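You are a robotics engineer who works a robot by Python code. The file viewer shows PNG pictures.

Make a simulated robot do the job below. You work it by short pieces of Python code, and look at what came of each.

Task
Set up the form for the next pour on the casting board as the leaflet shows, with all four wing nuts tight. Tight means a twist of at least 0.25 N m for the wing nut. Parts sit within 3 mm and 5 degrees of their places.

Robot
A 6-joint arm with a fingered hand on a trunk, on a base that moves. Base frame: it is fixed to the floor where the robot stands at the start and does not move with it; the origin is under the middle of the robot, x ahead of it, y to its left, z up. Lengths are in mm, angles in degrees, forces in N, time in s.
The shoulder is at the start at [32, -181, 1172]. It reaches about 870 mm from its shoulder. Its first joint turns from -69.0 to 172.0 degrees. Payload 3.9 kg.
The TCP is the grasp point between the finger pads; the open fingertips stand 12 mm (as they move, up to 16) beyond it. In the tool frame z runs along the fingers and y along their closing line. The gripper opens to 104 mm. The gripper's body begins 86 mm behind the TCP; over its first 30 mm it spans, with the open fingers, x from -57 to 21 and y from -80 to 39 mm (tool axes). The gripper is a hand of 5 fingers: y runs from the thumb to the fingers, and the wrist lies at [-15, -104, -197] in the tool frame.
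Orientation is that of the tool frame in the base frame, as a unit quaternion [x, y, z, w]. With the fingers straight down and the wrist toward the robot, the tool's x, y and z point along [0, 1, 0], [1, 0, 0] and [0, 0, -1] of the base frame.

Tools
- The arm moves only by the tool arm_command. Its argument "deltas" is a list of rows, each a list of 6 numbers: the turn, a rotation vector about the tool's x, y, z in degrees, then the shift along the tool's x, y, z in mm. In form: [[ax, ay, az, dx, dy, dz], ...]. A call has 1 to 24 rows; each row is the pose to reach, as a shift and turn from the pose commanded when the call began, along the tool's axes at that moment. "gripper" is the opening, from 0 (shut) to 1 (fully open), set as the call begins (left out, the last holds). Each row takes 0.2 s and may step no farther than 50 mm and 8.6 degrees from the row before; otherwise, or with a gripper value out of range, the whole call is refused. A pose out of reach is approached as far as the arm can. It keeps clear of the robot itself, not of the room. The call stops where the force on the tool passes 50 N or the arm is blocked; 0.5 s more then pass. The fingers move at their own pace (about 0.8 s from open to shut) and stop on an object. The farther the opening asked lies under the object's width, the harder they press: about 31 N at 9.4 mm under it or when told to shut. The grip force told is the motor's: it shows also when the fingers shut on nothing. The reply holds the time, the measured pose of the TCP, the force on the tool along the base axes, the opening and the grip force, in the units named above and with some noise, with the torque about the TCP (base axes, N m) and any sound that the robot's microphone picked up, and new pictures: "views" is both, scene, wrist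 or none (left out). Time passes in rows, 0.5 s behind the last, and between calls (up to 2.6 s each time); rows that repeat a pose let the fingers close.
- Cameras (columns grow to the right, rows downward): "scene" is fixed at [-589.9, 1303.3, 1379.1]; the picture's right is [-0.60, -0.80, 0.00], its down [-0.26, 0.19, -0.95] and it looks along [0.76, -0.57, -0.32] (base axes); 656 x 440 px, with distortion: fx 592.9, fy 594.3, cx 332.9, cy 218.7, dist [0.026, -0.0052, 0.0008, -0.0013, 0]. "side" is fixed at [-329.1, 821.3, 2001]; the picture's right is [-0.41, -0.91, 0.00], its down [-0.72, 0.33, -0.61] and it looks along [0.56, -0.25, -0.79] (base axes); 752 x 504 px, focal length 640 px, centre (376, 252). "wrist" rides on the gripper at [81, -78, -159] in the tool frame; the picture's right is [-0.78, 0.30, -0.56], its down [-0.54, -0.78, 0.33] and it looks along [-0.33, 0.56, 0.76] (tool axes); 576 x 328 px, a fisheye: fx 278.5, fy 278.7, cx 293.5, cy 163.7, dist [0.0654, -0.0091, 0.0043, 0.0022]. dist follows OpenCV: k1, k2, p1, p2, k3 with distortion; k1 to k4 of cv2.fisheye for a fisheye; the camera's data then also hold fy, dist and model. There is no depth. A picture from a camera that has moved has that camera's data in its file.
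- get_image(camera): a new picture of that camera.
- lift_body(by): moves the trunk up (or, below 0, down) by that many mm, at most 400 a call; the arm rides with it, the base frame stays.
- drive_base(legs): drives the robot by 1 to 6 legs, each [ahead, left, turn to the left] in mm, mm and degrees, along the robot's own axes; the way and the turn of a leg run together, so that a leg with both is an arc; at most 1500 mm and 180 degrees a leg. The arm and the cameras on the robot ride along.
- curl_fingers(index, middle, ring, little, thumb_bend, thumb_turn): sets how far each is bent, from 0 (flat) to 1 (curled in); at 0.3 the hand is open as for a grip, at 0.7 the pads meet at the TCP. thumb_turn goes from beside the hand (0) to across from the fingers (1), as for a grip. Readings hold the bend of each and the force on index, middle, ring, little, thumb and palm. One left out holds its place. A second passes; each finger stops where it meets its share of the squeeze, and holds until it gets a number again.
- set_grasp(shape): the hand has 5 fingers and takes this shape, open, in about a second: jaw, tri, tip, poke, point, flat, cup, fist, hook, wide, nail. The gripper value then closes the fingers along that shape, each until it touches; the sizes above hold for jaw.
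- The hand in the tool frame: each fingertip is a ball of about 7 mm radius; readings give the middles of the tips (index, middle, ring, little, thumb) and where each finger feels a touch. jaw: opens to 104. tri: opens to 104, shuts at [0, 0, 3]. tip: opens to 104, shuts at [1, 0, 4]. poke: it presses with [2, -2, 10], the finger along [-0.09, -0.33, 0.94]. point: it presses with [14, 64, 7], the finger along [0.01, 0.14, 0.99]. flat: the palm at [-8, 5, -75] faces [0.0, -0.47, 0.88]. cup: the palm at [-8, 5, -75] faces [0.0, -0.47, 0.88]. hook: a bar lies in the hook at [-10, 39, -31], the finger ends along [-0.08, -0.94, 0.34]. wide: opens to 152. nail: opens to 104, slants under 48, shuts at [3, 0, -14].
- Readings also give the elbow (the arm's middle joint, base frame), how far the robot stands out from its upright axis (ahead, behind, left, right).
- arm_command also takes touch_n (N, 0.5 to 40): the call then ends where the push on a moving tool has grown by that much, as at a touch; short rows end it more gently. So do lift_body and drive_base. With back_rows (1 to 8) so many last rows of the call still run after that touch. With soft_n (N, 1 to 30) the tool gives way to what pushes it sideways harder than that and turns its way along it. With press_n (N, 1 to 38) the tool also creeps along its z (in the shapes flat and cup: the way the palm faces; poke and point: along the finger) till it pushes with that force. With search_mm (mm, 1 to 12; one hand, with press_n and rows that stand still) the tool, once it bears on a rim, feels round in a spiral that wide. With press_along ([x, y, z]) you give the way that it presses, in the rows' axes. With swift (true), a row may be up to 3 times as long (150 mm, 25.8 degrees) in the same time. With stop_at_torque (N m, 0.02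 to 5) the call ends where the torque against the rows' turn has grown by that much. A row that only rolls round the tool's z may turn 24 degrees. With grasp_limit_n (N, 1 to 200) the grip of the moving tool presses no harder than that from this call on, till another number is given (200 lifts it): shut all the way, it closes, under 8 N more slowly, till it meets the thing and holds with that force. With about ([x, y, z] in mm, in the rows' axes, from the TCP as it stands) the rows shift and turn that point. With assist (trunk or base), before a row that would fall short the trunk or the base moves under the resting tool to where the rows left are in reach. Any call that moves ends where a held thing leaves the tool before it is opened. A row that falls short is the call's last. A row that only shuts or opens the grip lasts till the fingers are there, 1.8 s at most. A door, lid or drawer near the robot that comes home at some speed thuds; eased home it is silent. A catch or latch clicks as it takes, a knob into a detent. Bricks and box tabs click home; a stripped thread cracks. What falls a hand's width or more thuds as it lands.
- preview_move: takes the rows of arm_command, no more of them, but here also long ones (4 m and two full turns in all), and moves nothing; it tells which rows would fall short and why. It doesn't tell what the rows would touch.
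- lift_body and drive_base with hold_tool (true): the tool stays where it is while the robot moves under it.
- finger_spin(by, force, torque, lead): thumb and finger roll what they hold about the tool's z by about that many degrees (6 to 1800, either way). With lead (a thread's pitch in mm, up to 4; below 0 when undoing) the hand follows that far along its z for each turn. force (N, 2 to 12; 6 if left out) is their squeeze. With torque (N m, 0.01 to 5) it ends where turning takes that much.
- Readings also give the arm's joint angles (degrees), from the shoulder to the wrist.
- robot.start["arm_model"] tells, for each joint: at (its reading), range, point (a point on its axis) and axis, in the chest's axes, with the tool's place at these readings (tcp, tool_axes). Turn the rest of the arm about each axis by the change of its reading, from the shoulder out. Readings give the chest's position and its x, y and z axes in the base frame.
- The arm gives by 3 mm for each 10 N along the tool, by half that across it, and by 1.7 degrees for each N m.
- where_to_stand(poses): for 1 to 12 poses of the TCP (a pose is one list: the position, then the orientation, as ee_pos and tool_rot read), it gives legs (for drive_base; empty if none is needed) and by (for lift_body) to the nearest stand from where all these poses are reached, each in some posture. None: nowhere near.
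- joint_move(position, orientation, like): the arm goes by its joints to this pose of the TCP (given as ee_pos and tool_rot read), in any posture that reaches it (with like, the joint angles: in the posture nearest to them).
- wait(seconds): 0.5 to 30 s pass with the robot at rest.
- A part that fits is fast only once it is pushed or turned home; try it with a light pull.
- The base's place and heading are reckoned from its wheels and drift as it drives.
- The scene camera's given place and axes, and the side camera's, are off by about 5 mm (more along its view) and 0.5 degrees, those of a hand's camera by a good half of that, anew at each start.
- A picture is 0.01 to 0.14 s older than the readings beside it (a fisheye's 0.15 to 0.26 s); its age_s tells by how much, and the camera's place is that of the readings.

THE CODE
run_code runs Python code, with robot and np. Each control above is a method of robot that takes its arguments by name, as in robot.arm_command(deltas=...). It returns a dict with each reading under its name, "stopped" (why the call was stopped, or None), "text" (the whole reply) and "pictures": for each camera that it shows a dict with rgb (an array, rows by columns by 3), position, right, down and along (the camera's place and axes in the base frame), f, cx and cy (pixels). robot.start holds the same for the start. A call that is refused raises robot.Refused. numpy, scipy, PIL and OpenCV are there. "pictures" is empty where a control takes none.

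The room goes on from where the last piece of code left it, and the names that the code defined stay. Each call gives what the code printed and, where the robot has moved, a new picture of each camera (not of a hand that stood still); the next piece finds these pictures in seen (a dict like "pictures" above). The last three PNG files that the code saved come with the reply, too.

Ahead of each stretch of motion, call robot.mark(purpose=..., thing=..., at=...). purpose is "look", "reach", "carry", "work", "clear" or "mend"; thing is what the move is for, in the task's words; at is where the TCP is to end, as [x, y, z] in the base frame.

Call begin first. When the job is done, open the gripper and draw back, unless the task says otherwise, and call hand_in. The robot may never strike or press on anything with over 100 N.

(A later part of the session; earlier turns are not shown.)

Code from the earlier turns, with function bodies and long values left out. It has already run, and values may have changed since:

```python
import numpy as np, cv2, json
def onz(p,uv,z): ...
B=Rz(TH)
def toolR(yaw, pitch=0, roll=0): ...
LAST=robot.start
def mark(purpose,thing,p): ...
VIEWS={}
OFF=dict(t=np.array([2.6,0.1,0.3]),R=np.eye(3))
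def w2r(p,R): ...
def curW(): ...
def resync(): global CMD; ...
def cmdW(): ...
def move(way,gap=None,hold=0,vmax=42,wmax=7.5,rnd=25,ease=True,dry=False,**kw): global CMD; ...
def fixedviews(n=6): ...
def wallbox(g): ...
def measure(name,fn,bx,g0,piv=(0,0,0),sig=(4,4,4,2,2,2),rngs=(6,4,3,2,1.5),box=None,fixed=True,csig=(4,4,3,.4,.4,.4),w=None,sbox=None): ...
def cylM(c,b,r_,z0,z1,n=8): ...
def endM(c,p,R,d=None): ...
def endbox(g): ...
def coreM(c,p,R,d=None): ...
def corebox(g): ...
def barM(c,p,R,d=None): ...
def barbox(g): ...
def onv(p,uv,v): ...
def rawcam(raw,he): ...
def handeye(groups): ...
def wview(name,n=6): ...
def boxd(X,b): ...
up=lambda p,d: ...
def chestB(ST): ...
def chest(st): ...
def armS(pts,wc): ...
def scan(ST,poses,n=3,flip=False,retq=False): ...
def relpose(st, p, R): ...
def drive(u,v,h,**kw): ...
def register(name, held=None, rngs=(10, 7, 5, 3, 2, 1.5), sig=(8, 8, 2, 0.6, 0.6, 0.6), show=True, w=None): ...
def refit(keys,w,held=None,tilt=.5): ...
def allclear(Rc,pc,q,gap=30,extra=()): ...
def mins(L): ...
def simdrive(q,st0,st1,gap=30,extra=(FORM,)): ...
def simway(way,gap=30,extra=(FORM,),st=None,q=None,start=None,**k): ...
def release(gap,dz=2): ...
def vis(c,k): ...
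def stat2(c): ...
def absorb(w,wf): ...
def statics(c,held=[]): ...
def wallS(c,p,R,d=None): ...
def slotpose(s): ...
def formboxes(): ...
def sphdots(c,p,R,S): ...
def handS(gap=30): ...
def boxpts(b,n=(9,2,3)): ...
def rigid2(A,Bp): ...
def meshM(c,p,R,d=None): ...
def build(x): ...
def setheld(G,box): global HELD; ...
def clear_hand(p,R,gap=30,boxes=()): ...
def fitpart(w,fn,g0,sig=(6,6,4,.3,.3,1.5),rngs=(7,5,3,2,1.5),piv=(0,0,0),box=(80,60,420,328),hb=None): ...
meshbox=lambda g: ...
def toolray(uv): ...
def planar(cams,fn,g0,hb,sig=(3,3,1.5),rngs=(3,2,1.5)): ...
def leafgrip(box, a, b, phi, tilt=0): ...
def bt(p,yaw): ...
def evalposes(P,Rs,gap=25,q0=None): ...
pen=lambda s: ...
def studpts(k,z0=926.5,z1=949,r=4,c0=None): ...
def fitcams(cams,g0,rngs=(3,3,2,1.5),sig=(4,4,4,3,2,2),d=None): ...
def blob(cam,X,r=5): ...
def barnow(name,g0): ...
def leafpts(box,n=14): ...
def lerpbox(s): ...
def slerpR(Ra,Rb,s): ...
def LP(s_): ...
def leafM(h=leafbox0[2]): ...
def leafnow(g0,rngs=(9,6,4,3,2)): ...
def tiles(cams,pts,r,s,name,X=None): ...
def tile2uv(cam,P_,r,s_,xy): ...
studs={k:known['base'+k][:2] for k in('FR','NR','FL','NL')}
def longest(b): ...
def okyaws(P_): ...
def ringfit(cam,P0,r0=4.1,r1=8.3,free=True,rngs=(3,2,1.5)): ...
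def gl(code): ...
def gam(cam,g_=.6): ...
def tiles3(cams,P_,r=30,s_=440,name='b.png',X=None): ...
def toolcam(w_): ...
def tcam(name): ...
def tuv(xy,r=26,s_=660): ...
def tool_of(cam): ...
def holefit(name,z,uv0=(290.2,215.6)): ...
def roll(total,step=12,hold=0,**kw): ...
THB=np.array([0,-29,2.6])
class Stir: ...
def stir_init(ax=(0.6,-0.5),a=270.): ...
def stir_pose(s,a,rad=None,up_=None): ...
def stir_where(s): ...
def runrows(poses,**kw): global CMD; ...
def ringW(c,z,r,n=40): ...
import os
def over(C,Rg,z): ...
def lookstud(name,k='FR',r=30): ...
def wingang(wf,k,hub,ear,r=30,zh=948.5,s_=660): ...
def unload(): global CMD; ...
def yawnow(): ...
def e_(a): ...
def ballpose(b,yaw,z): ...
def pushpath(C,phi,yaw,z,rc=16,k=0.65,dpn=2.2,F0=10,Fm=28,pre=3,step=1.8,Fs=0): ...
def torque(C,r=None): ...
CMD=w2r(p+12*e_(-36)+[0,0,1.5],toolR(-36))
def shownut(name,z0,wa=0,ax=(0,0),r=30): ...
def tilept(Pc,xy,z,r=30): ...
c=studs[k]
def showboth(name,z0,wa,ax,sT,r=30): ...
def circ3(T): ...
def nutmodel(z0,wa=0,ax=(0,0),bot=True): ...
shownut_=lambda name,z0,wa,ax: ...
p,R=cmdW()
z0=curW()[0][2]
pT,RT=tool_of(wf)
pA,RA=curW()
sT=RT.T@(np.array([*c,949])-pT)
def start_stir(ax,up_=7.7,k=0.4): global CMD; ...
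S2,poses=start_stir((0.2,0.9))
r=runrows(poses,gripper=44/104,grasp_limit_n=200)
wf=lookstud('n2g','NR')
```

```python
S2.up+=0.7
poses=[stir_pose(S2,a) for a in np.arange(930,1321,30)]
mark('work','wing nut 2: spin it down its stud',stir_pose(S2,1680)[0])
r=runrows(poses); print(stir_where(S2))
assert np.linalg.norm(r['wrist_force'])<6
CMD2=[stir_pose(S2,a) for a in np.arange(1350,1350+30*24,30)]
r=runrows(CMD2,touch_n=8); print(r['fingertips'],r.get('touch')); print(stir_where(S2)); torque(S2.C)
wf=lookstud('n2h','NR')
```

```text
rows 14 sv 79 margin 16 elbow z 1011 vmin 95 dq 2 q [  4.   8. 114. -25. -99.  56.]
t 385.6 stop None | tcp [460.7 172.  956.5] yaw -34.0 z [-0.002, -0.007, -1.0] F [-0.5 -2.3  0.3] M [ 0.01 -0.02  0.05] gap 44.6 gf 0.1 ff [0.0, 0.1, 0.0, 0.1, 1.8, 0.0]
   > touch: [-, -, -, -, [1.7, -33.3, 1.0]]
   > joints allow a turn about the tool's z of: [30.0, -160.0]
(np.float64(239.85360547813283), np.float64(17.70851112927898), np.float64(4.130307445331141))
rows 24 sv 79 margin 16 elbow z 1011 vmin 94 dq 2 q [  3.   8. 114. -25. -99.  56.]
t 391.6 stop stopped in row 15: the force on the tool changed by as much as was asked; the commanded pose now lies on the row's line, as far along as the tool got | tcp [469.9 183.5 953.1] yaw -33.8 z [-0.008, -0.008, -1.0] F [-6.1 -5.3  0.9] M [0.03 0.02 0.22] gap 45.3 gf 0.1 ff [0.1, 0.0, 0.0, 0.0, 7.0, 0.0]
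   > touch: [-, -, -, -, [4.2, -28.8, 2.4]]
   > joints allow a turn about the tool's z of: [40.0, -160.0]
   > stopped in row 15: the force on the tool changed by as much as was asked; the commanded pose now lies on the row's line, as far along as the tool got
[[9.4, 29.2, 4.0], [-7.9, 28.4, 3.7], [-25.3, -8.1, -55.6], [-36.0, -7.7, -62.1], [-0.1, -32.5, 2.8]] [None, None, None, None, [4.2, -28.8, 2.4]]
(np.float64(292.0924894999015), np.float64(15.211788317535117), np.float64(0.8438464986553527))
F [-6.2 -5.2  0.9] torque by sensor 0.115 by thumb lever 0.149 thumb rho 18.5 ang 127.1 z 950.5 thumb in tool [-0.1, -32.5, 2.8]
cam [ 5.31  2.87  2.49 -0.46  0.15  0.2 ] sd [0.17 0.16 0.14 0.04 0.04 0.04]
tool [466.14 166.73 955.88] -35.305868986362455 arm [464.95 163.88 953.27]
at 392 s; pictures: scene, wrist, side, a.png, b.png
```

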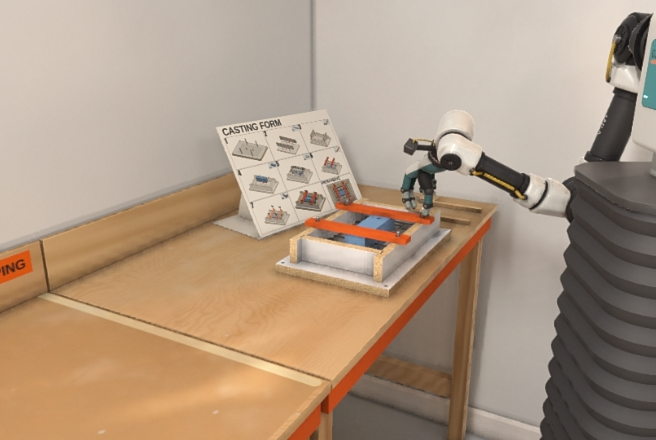

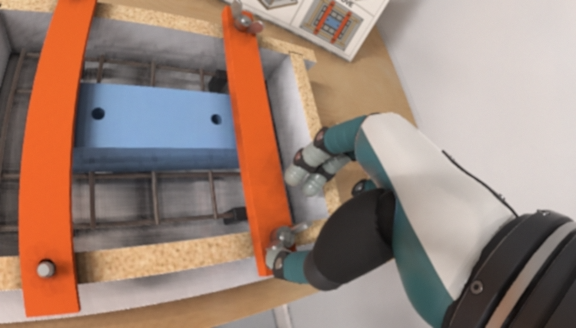

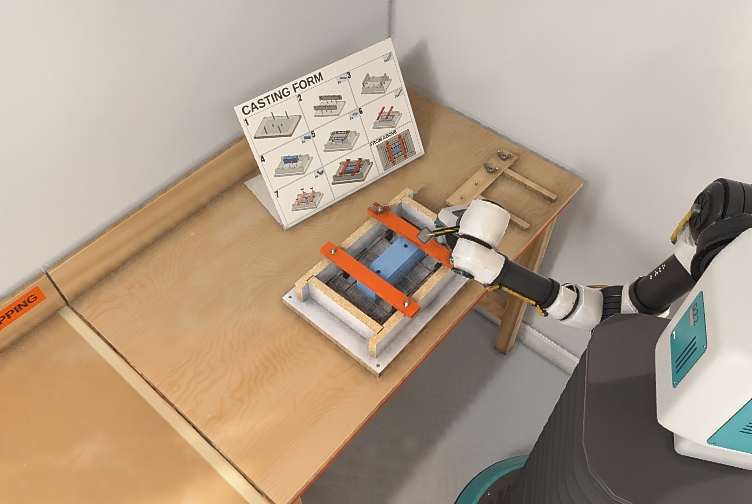

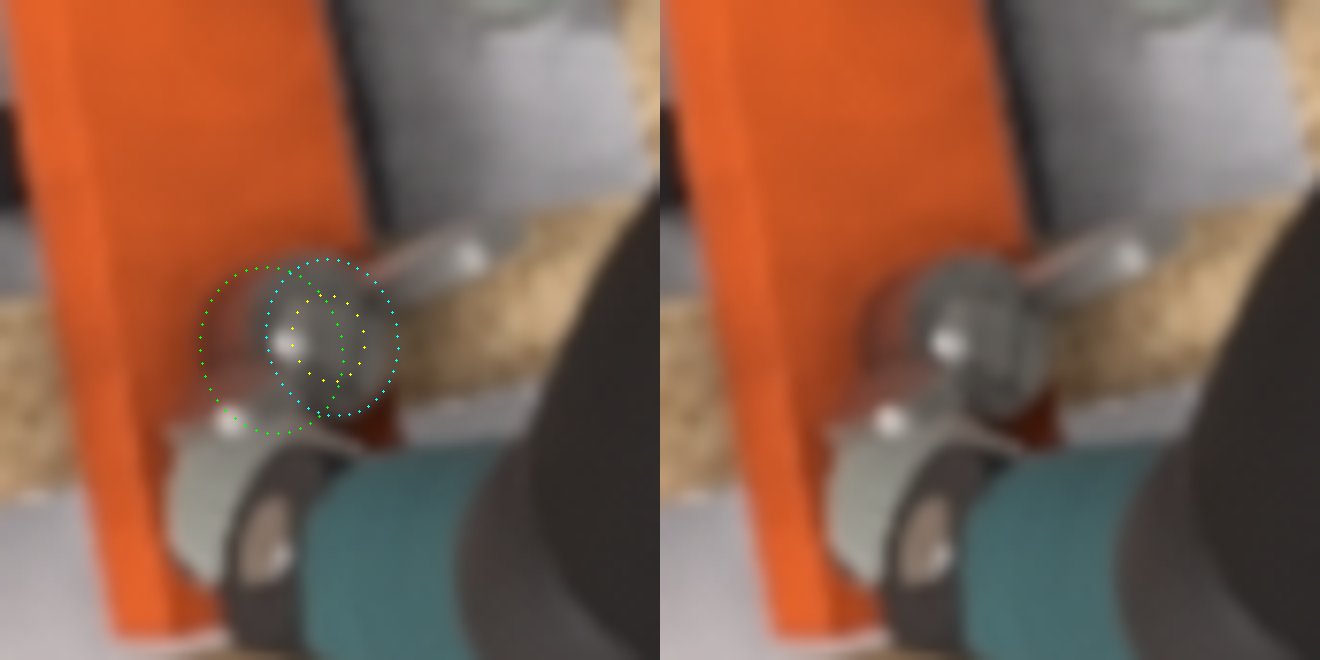

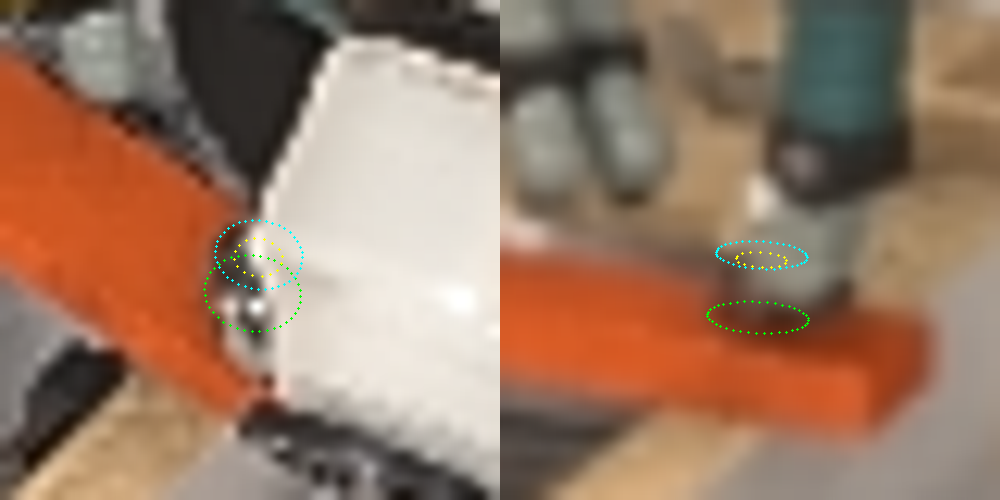

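```python
wingang(wf,'NR',(318,333),[((232,418),958),((470,258),958),((525,225),955)])
pT,RT=tool_of(wf); pA,RA=curW()
H=onz(wf,tile2uv(wf,np.array([*c,950.]),30,660,(318,333)),948.5); print('hub arm frame (loaded)',pA+RA@(RT.T@(H-pT)),'C',S2.C)
for a in (1740,1747,1755): print(a,pA-stir_pose(S2,a)[0])
```

```text
hub [453.3 170.7 948.5]
(232, 418) 958 rho 17.5 ang 109.1
(470, 258) 958 rho 12.3 ang -71.7
(525, 225) 955 rho 22.3 ang -74.1
hub arm frame (loaded) [452.07 167.76 945.85] C [449.34 167.64 952.45]
1740 [-0.75 -2.88 -2.72]
1747 [-2.74 -3.65 -2.69]
1755 [-5.11 -4.23 -2.66]
at 392 s; pictures: none, as the robot has not moved
```

```python
def pushpath(C,phi,yaw,z,rc=18.5,k=0.75,off=-5.8,dpn=5.3,F0=7.5,Fs=8,Fm=20,step=2.6,yaw1=None):
    C=np.array([C[0],C[1],0.]); L=[]
    for F in np.linspace(Fs,Fm,300):
        f=phi-max(0,F-F0)*dpn; L.append(C+rc*e_(f)+(off+k*F)*e_(f-90))
    L=np.array(L); s=np.concatenate([[0],np.cumsum(np.linalg.norm(np.diff(L,axis=0),axis=1))]); n=int(np.ceil(s[-1]/step)); tt=np.linspace(0,s[-1],n+1)
    ys=np.linspace(yaw,yaw if yaw1 is None else yaw1,n+1)
    return [ballpose(np.array([np.interp(t,s,L[:,j]) for j in range(3)]),y,z) for t,y in zip(tt,ys)]
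CMD=w2r(*stir_pose(S2,1750,17.2)); C=np.array([449.9,167.6]); y=np.degrees(np.arctan2(S2.R[1,1],S2.R[0,1]))
pp=pushpath(C,107,y,957.2,yaw1=-40); print(len(pp),cmdW()[0],pp[0][0],pp[1][0])
mark('work','wing nut 2: tighten by its wing',pp[-1][0])
r=runrows(pp[1:]+[pp[-1]]*3); torque(C)
wf=lookstud('n2i','NR',r=36)
```

```text
13 [468.65 167.49 955.95] [469.16 168.78 957.2 ] [471.51 169.08 957.2 ]
rows 15 sv 90 margin 16 elbow z 1014 vmin 134 dq 2 q [ 10.   9. 105. -26. -99.  60.]
t 395.0 stop None | tcp [485.4 176.7 953.2] yaw -38.0 z [-0.018, -0.002, -1.0] F [-23.5   9.   -0.4] M [0.03 0.05 0.26] gap 46.0 gf 0.0 ff [0.0, 0.0, 0.0, 0.0, 25.1, 0.0]
   > mean force: [-24.52, -2.39, 0.81]
   > touch: [-, -, -, -, [1.8, -32.7, 2.7]]
   > joints allow a turn about the tool's z of: [30.0, -160.0]
F [-23.1   8.6   0.8] torque by sensor 0.273 by thumb lever 0.364 thumb rho 15.1 ang 81.7 z 951.1 thumb in tool [2.2, -38.1, 2.7]
cam [ 3.62  1.8   2.81 -0.49  0.07  0.14] sd [0.18 0.18 0.13 0.04 0.04 0.04]
tool [482.32 160.22 956.3 ] -39.346372834844026 arm [480.32 156.84 953.39]
at 395 s; pictures: scene, wrist, side, a.png, b.png
```

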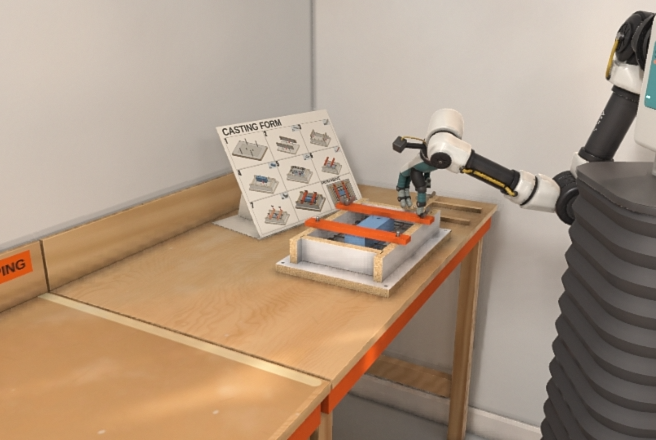

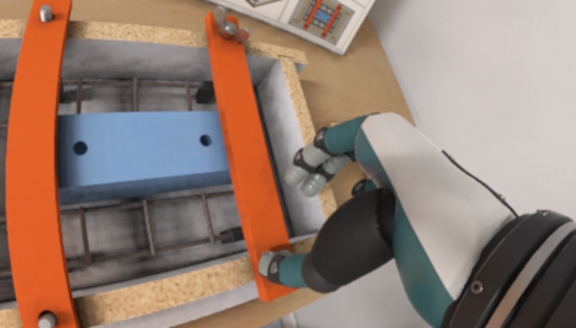

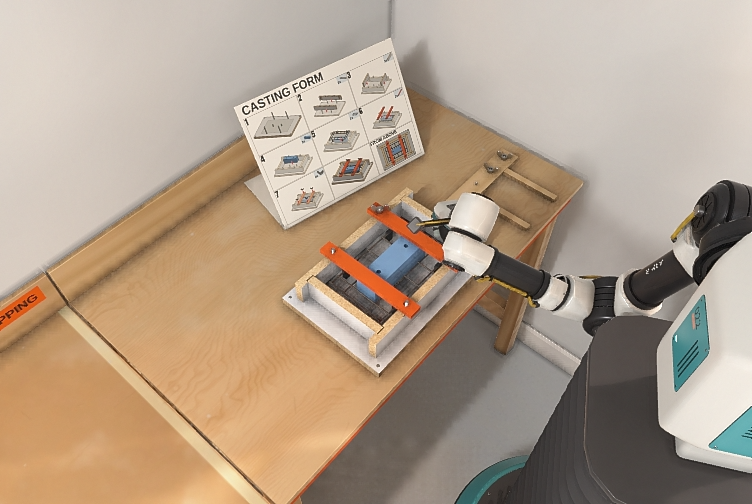

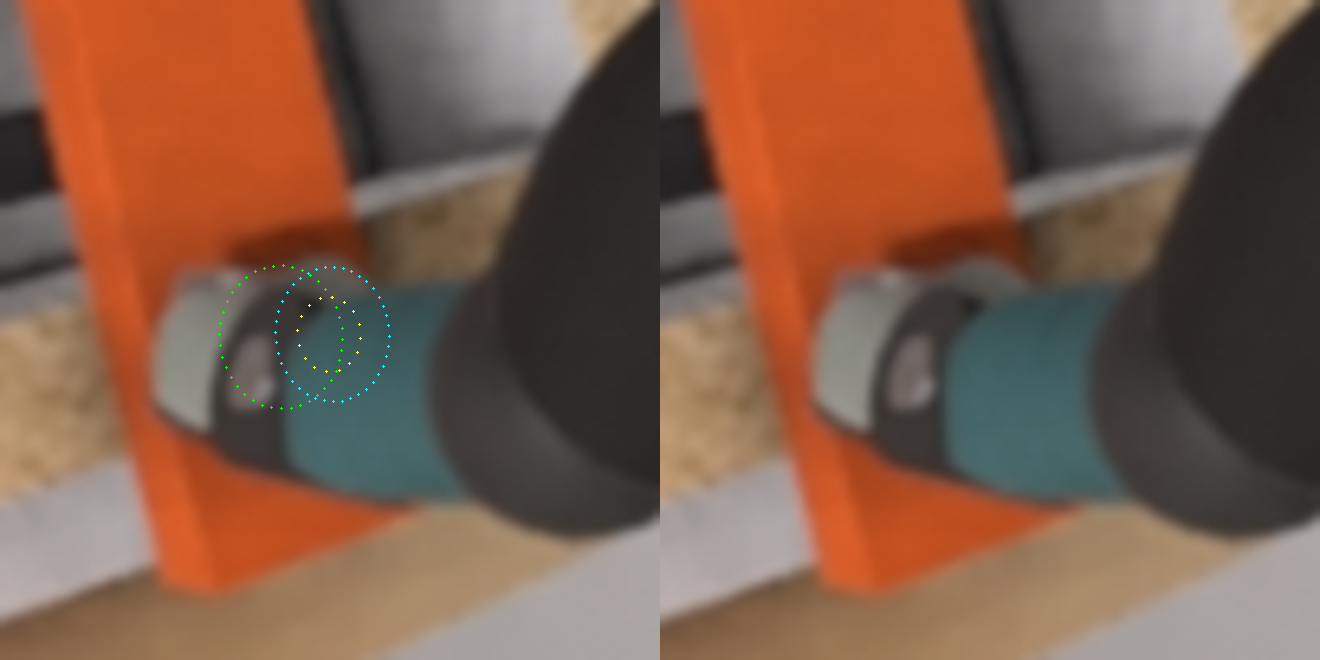

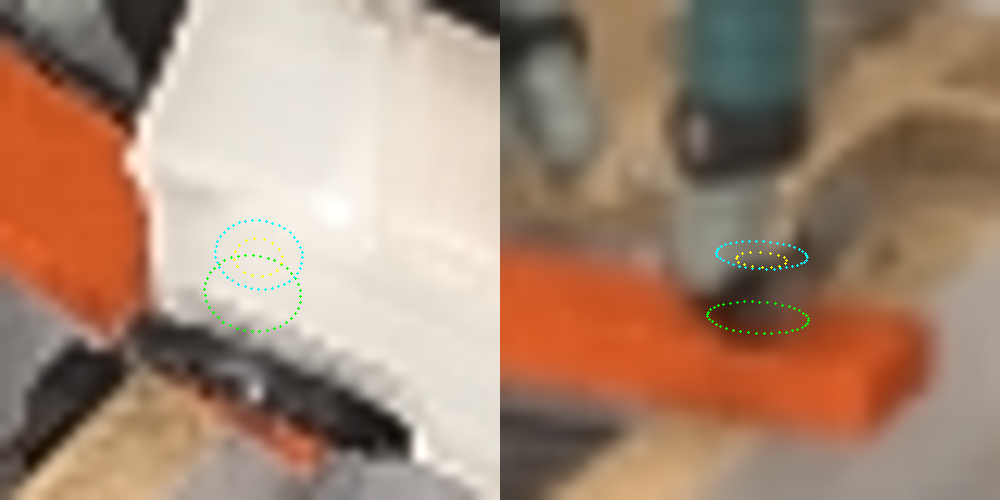

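```python
p,R=cmdW(); b0=p+R@THB; C3=np.array([C[0],C[1],0])
b1=C3+19.5*e_(55)-11*e_(-35); bm=C3+15*e_(55)-8*e_(-35)
mark('work','wing nut 2: tighten by its wing',ballpose(b1,-36,957.7)[0])
r=move([ballpose(bm,-38,957.5),ballpose(b1,-36,957.7)],vmax=8,rnd=3,hold=1); print(r['fingertips'])
wf=lookstud('n2j','NR',r=30)
g=robot.get_image(camera='scene'); print([k for k in g])
```

```text
rows 6 sv 91 margin 16 elbow z 1017 vmin 135 dq 1 q [  9.   6. 108. -27. -98.  56.]
t 396.7 stop None | tcp [473.8 190.7 953.6] yaw -34.7 z [-0.007, -0.006, -1.0] F [-6.2  0.2 -1.9] M [-0.05  0.02  0.07] gap 38.2 gf 0.0 ff [0.0, 0.0, 0.0, 0.0, 6.6, 0.0]
   > touch: [-, -, -, -, [1.4, -17.6, 1.4]]
   > joints allow a turn about the tool's z of: [40.0, -160.0]
[[9.4, 29.2, 4.0], [-7.9, 28.4, 3.7], [-25.3, -8.1, -55.6], [-36.0, -7.7, -62.1], [-0.6, -21.3, 2.2]]
cam [ 3.55  1.69  1.56 -0.56  0.17  0.14] sd [0.18 0.16 0.14 0.04 0.04 0.04]
tool [470.91 174.92 955.35] -36.216548817714454 arm [468.99 171.03 953.77]
['stopped', 'text', 'taken', 'pictures']
at 397 s; pictures: scene, wrist, side, a.png, b.png
```

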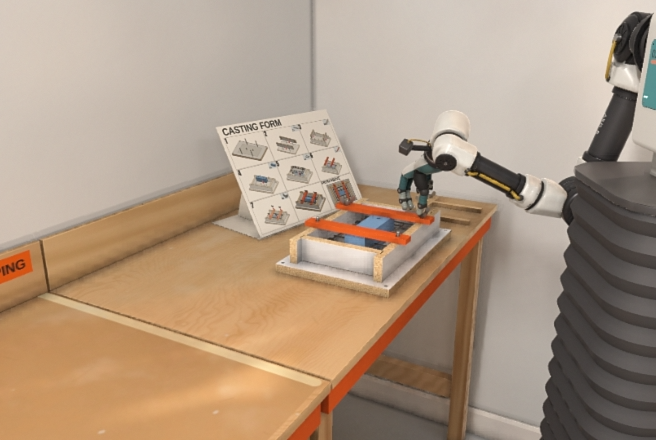

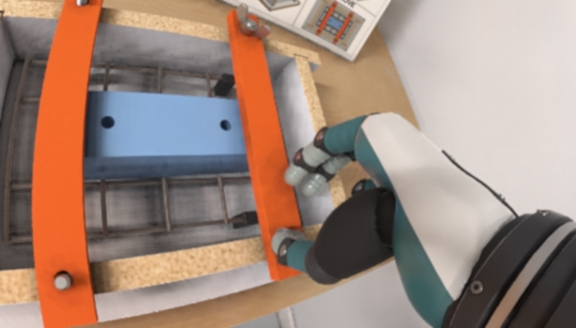

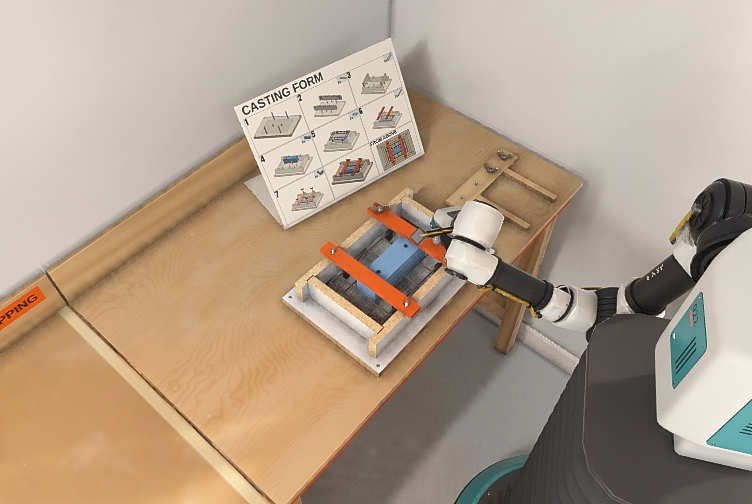

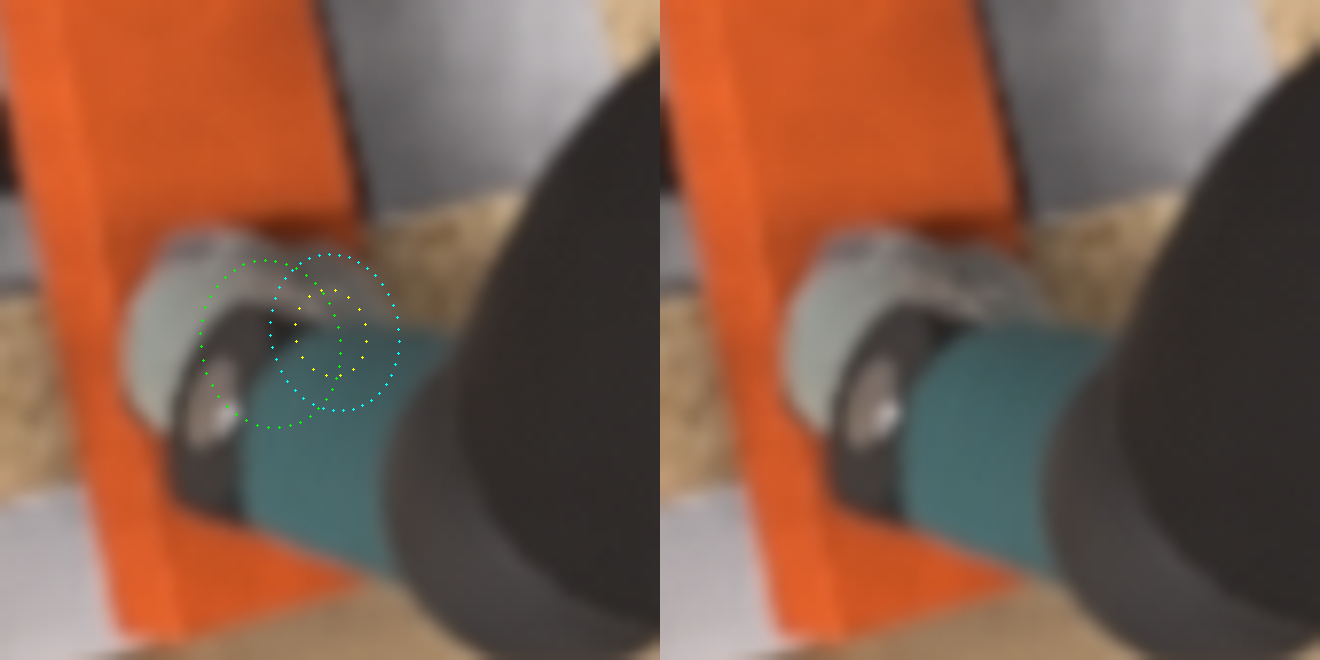

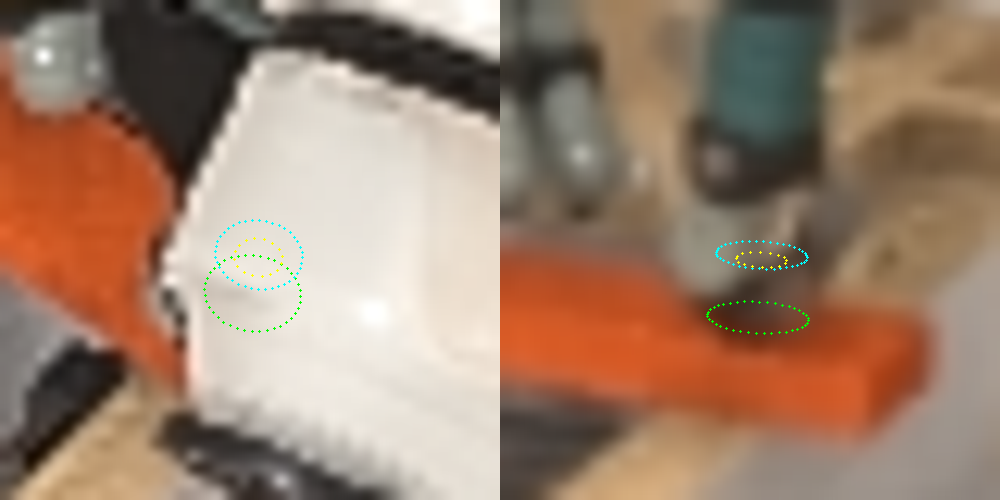

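```python
p,R=cmdW()
r=runrows([(p,R)]*3,gripper=49/104); print(r['fingertips'])
wf=lookstud('n2k','NR',r=30); print(cmdW()[0])
```

```text
rows 3 sv 91 margin 17 elbow z 1015 vmin 150 dq 1 q [  8.   5. 108. -28. -98.  55.]
t 398.4 stop None | tcp [473.8 191.6 952.4] yaw -34.7 z [-0.007, -0.006, -1.0] F [-0.2 -0.1 -1.1] M [ 0.02  0.04 -0.01] gap 47.3 gf 0.1 ff [0.1, 0.0, 0.0, 0.0, 0.0, 0.0]
   > mean force: [0.01, 0.09, 0.23]
   > joints allow a turn about the tool's z of: [40.0, -160.0]
[[8.7, 31.0, 4.5], [-7.6, 32.7, 4.2], [-25.3, -8.1, -55.6], [-36.0, -7.7, -62.1], [-0.6, -32.3, 3.1]]
cam [ 3.9   2.65  1.37 -0.57  0.15  0.26] sd [0.18 0.16 0.14 0.04 0.04 0.04]
tool [471.59 175.86 955.22] -36.22344402950462 arm [468.98 171.92 952.57]
[475.54 172.84 957.7 ]
at 398 s; pictures: scene, wrist, side, a.png, b.png
```

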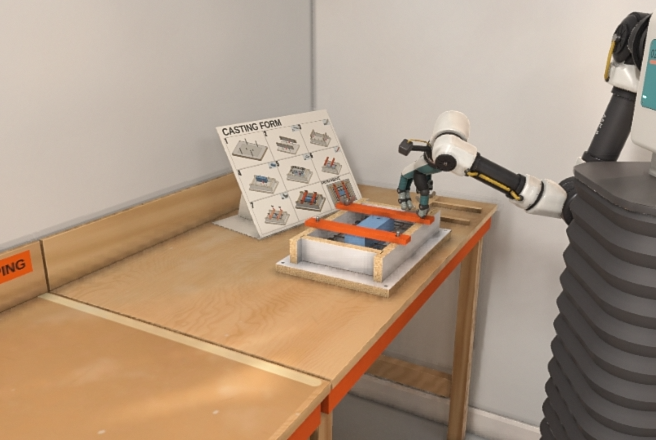

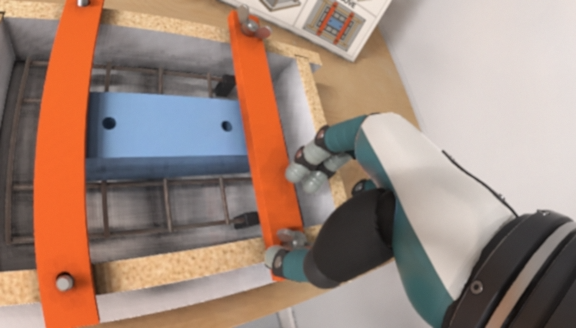

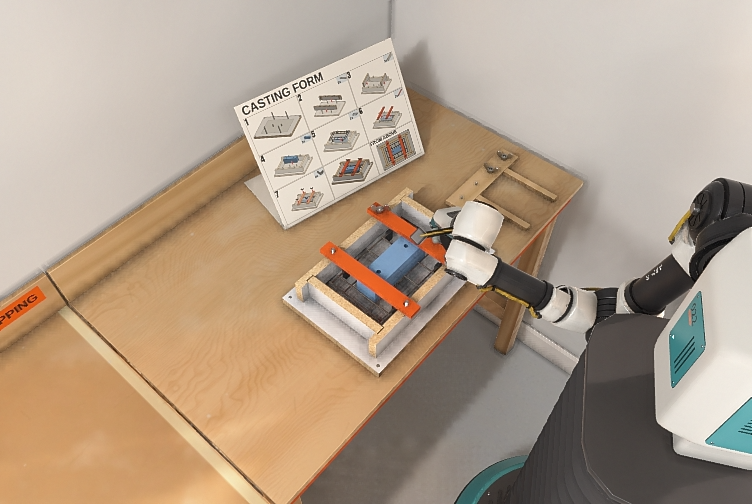

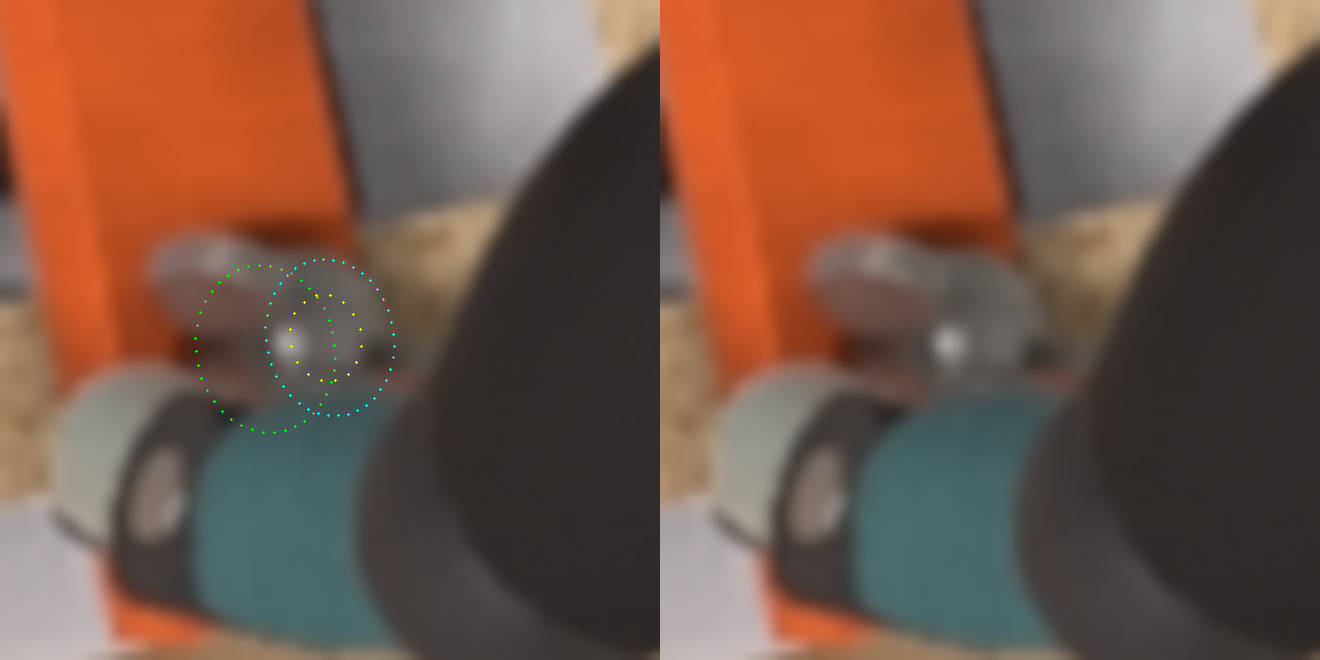

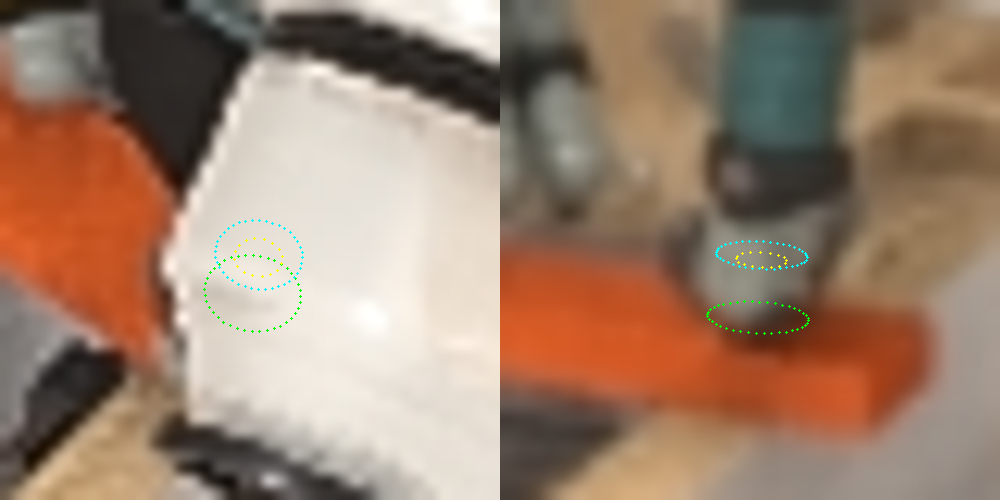

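```python
resync(); pT,RT=tool_of(wf); pA,RA=curW()
wingang(wf,'NR',(316,333),[((213,252),959),((150,272),956),((235,245),960)])
def nutW(c,zh,phi):
    t=np.arange(30)*2*np.pi/30; o=np.array([c[0],c[1],zh]); e=e_(phi)
    top=o+np.stack([7.5*np.cos(t),7.5*np.sin(t),0*t],1)
    ears=np.vstack([o+s*e*(14.8+6.3*np.cos(t))[:,None]+np.outer(5.5+6.5*np.sin(t),[0,0,1]) for s in (1,-1)])
    return [(top,(0,255,255)),(ears,(0,255,0))]
fv=fixedviews()
tiles3([wf,VIEWS['n2h']],np.array([*c,950.]),30,660,'a.png',nutW((453.2,170.6),948.6,58)+[(nutW((453.2,170.6),948.6,107)[1][0],(255,255,0))])
tiles3([wf,fv[0],fv[1]],np.array([*studs['FR'],950.]),34,460,'b.png',nutW((652,170.3),948.6,38))
```

```text
hub [453.3 170.6 948.5]
(213, 252) 959 rho 18.5 ang 60.9
(150, 272) 956 rho 22.5 ang 67.9
(235, 245) 960 rho 17.2 ang 57.7
at 398 s; pictures: a.png, b.png
```

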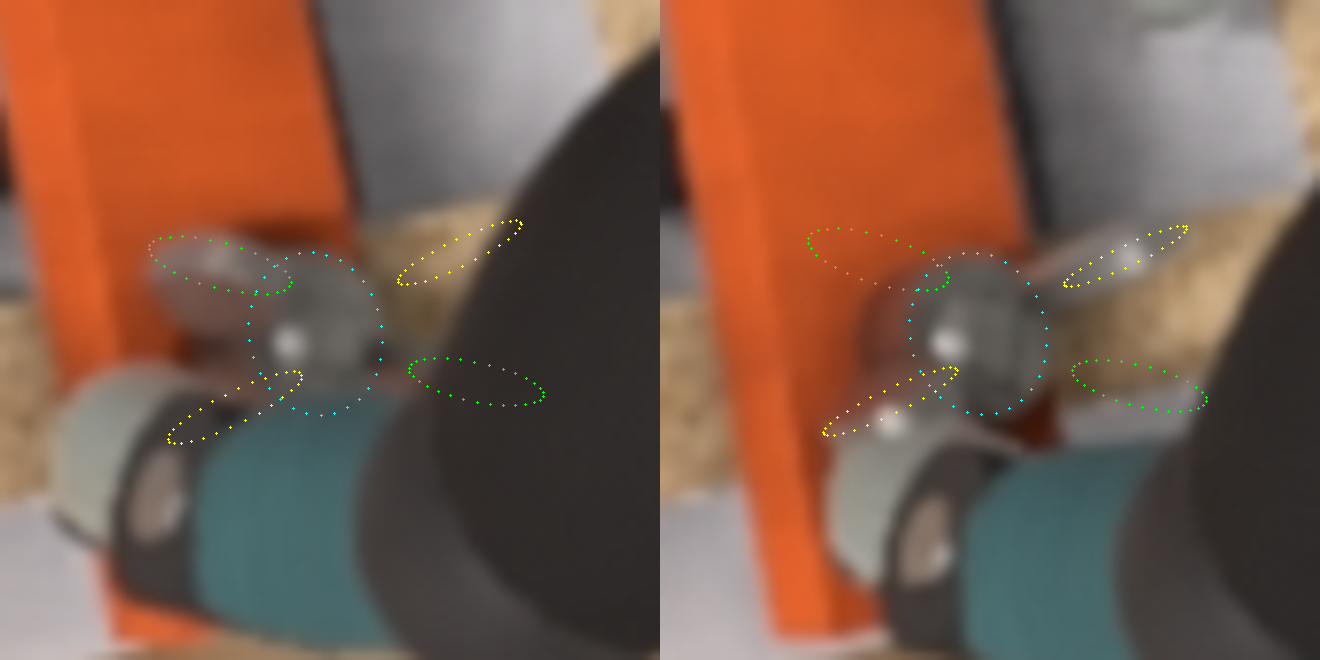

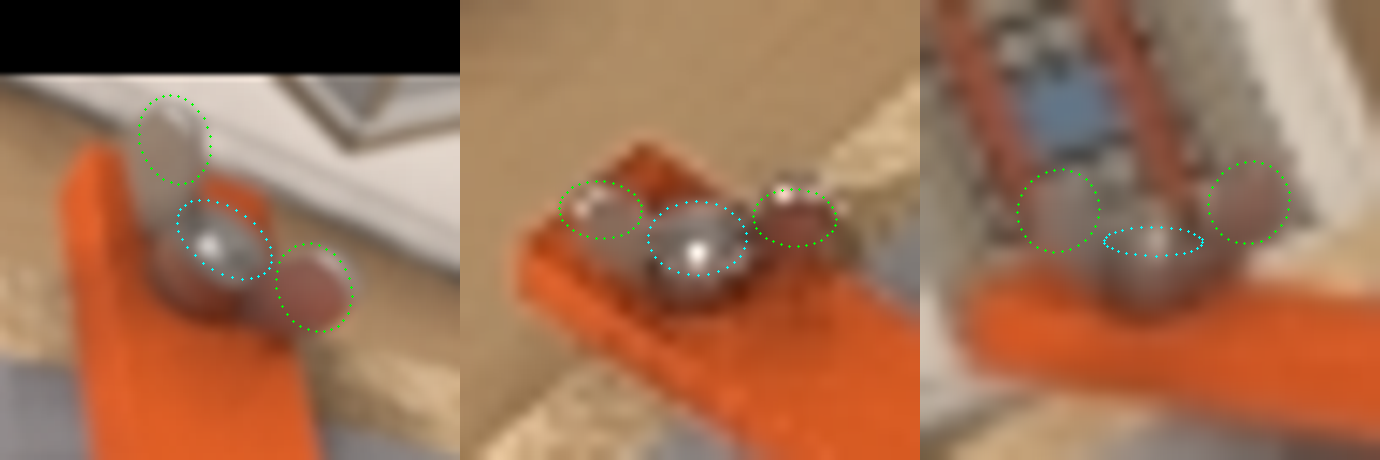

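```python
THB=np.array([-0.3,-31.7,2.8]); C=np.array([450.6,166.7])
pp=pushpath(C,60,-36,955.4,rc=19.3,k=0.5,off=-7,dpn=5,F0=14,Fs=-6,Fm=20,step=2.4,yaw1=-51); print(len(pp),cmdW()[0],pp[0][0],pp[-1][0])
p,R=cmdW()
mark('work','wing nut 2: tighten by its wing',pp[-1][0])
r=runrows([((p+pp[0][0])/2,R)]+pp+[pp[-1]]*3); torque(C)
wf=lookstud('n2l','NR',r=36)
def torque2(wf,ax,r=None):
    r=r or LAST; pT,RT=tool_of(wf); F=OFF['R']@B.T@np.array(r.get('mean force',r['wrist_force'])); d=pT[:2]-np.array(ax)
    o='camera-based torque: by sensor %.3f'%(r['moment'][2]+(d[0]*F[1]-d[1]*F[0])/1000)
    for nm,key in (('touch','touch'),('ball','fingertips')):
        if r.get(key) and r[key][4]:
            q_=pT+RT@np.array(r[key][4]); d=q_[:2]-np.array(ax); o+=' | by %s %.3f (rho %.1f ang %.0f z %.1f)'%(nm,(d[0]*F[1]-d[1]*F[0])/1000,np.hypot(*d),np.degrees(np.arctan2(d[1],d[0])),q_[2])
    print(o)
torque2(wf,(453.2,170.6))
```

```text
11 [468.98 171.92 952.57] [477.41 170.02 955.4 ] [489.   149.31 955.4 ]
rows 15 sv 91 margin 11 elbow z 1013 vmin 146 dq 1 q [  12.    7.  102.  -30. -104.   68.]
t 401.5 stop None | tcp [498.2 169.7 958.7] yaw -49.7 z [0.006, 0.003, -1.0] F [ 0.7 -0.7 -0.5] M [-0.02  0.02  0.04] gap 47.8 gf 0.1 ff [0.0, 0.0, 0.0, 0.0, 0.1, 0.0]
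   > mean force: [0.32, 0.0, -0.29]
   > joints allow a turn about the tool's z of: [20.0, -180.0]
F [ 0.3 -0.1 -0.3] torque by sensor 0.039 by thumb lever -0.005 thumb rho 22.7 ang 19.3 z 955.7 thumb in tool [-0.6, -32.3, 3.1]
cam [ 4.2   1.14  2.38 -0.56 -0.12  0.18] sd [0.23 0.24 0.14 0.05 0.06 0.05]
tool [495.82 152.48 961.01] -51.061161380658234 arm [492.91 149.59 958.9 ]
camera-based torque: by sensor 0.039 | by ball -0.005 (rho 22.9 ang 17 z 958.1)
at 402 s; pictures: scene, wrist, side, a.png, b.png
```

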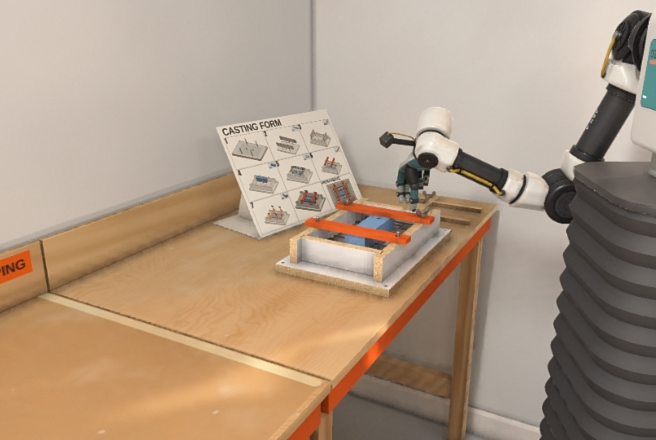

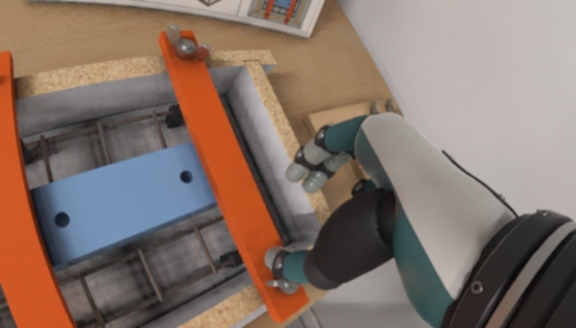

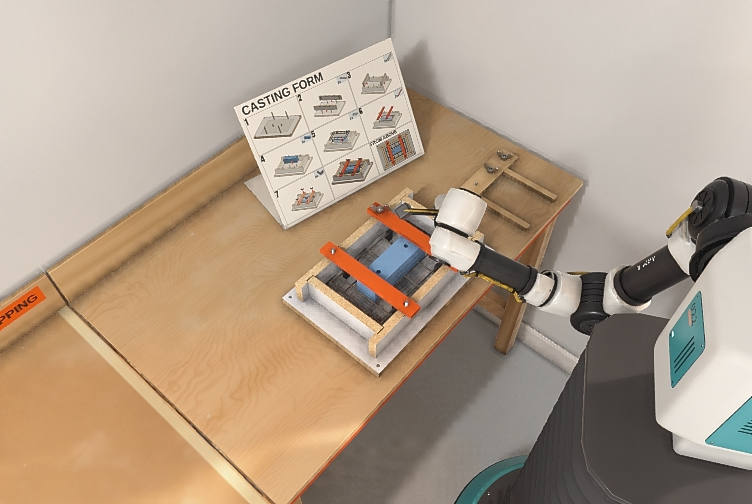

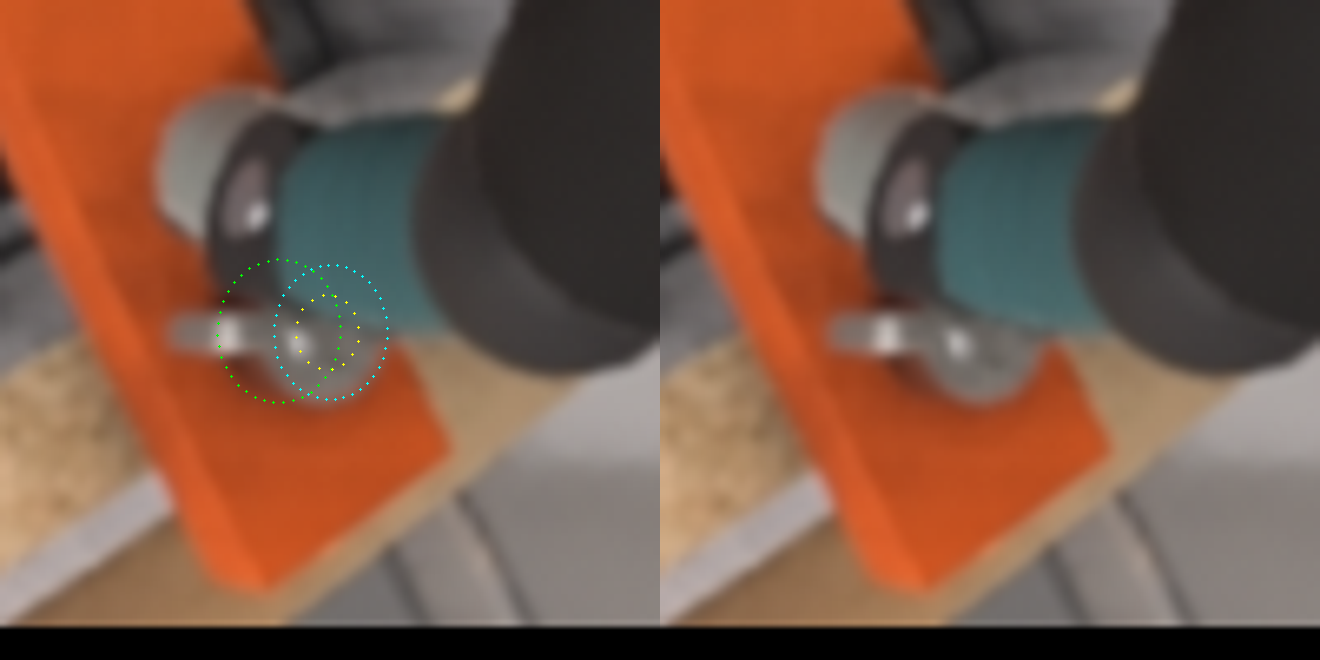

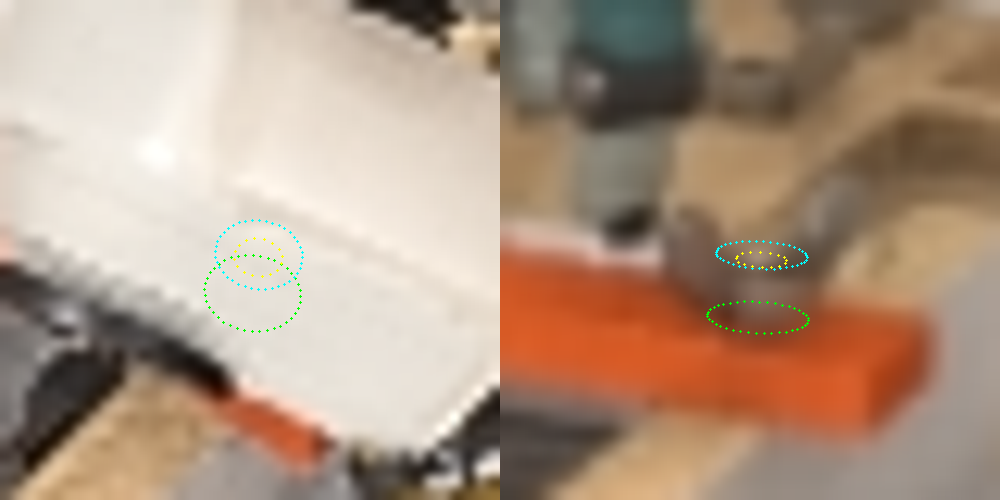

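```python
resync(); pT,RT=tool_of(wf); pA,RA=curW(); dCA=pT-pA; print(dCA)
wingang(wf,'NR',(322,335),[((228,333),959),((170,333),954.5)],r=36)
AXN=np.array([453.2,170.6,0]); phi=59; yaw=-29; THB=np.array([-0.3,-42,2.7])
def prepush(AX,phi,yaw,dCA,L=17.3,back=12.5,zb=954.6):
    R=toolR(yaw); b=AX+L*e_(phi)-back*e_(phi-90); q_=b-R@np.array([THB[0],THB[1],0]); q_[2]=zb+THB[2]; return q_-dCA,R
q1,R1=prepush(AXN,phi,yaw,dCA); p,R=cmdW(); print(p,q1)
mark('mend','wing nut 2: set the thumb behind its wing',q1)
r=move([(p+[0,0,12],R),(q1+[0,0,15],R1),(q1,R1)],vmax=9,rnd=4,gap=70,hold=2); print(r['fingertips'])
def ballinfo(wf,AX,phi):
    pT,RT=tool_of(wf); b=pT+RT@np.array(LAST['fingertips'][4]); b2=pT+RT@THB; d=b2-AX
    print('ball L %.1f back %.1f z %.1f'%(d[:2]@e_(phi)[:2],-d[:2]@e_(phi-90)[:2],b2[2]),'by reading',(b-b2).round(1)); return d[:2]@e_(phi)[:2],-d[:2]@e_(phi-90)[:2],b2[2]
wf=lookstud('n2m','NR',r=36); ballinfo(wf,AXN,phi)
```

```text
[2.91 2.89 2.11]
hub [452.6 170.5 948.5]
(228, 333) 959 rho 17.6 ang 58.5
(170, 333) 954.5 rho 21.6 ang 59.1
[492.91 149.59 958.9 ] [485.36 168.88 955.19]
rows 9 sv 86 margin 11 elbow z 1015 vmin 131 dq 5 q [  7.   8. 109. -23. -95.  51.]
t 403.4 stop None | tcp [489.8 187.5 954.2] yaw -28.2 z [-0.003, 0.001, -1.0] F [-0.2 -0.  -0.6] M [0.   0.   0.01] gap 70.0 gf 0.0 ff [0.1, 0.0, 0.1, 0.0, 0.0, 0.1]
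   > mean force: [0.18, 0.06, 0.15]
   > joints allow a turn about the tool's z of: [40.0, -150.0]
[[8.6, 42.3, 3.8], [-8.4, 41.4, 3.9], [-25.3, -8.1, -55.6], [-36.0, -7.7, -62.1], [-0.2, -43.5, 3.1]]
cam [ 4.34  2.02  2.09 -0.53  0.21  0.16] sd [0.17 0.15 0.12 0.04 0.04 0.03]
tool [486.74 171.33 956.29] -29.725414310297623 arm [484.86 167.53 954.38]
ball L 16.7 back 13.6 z 953.9 by reading [-1.3  0.8 -0.4]
at 403 s; pictures: scene, wrist, side, a.png, b.png
```

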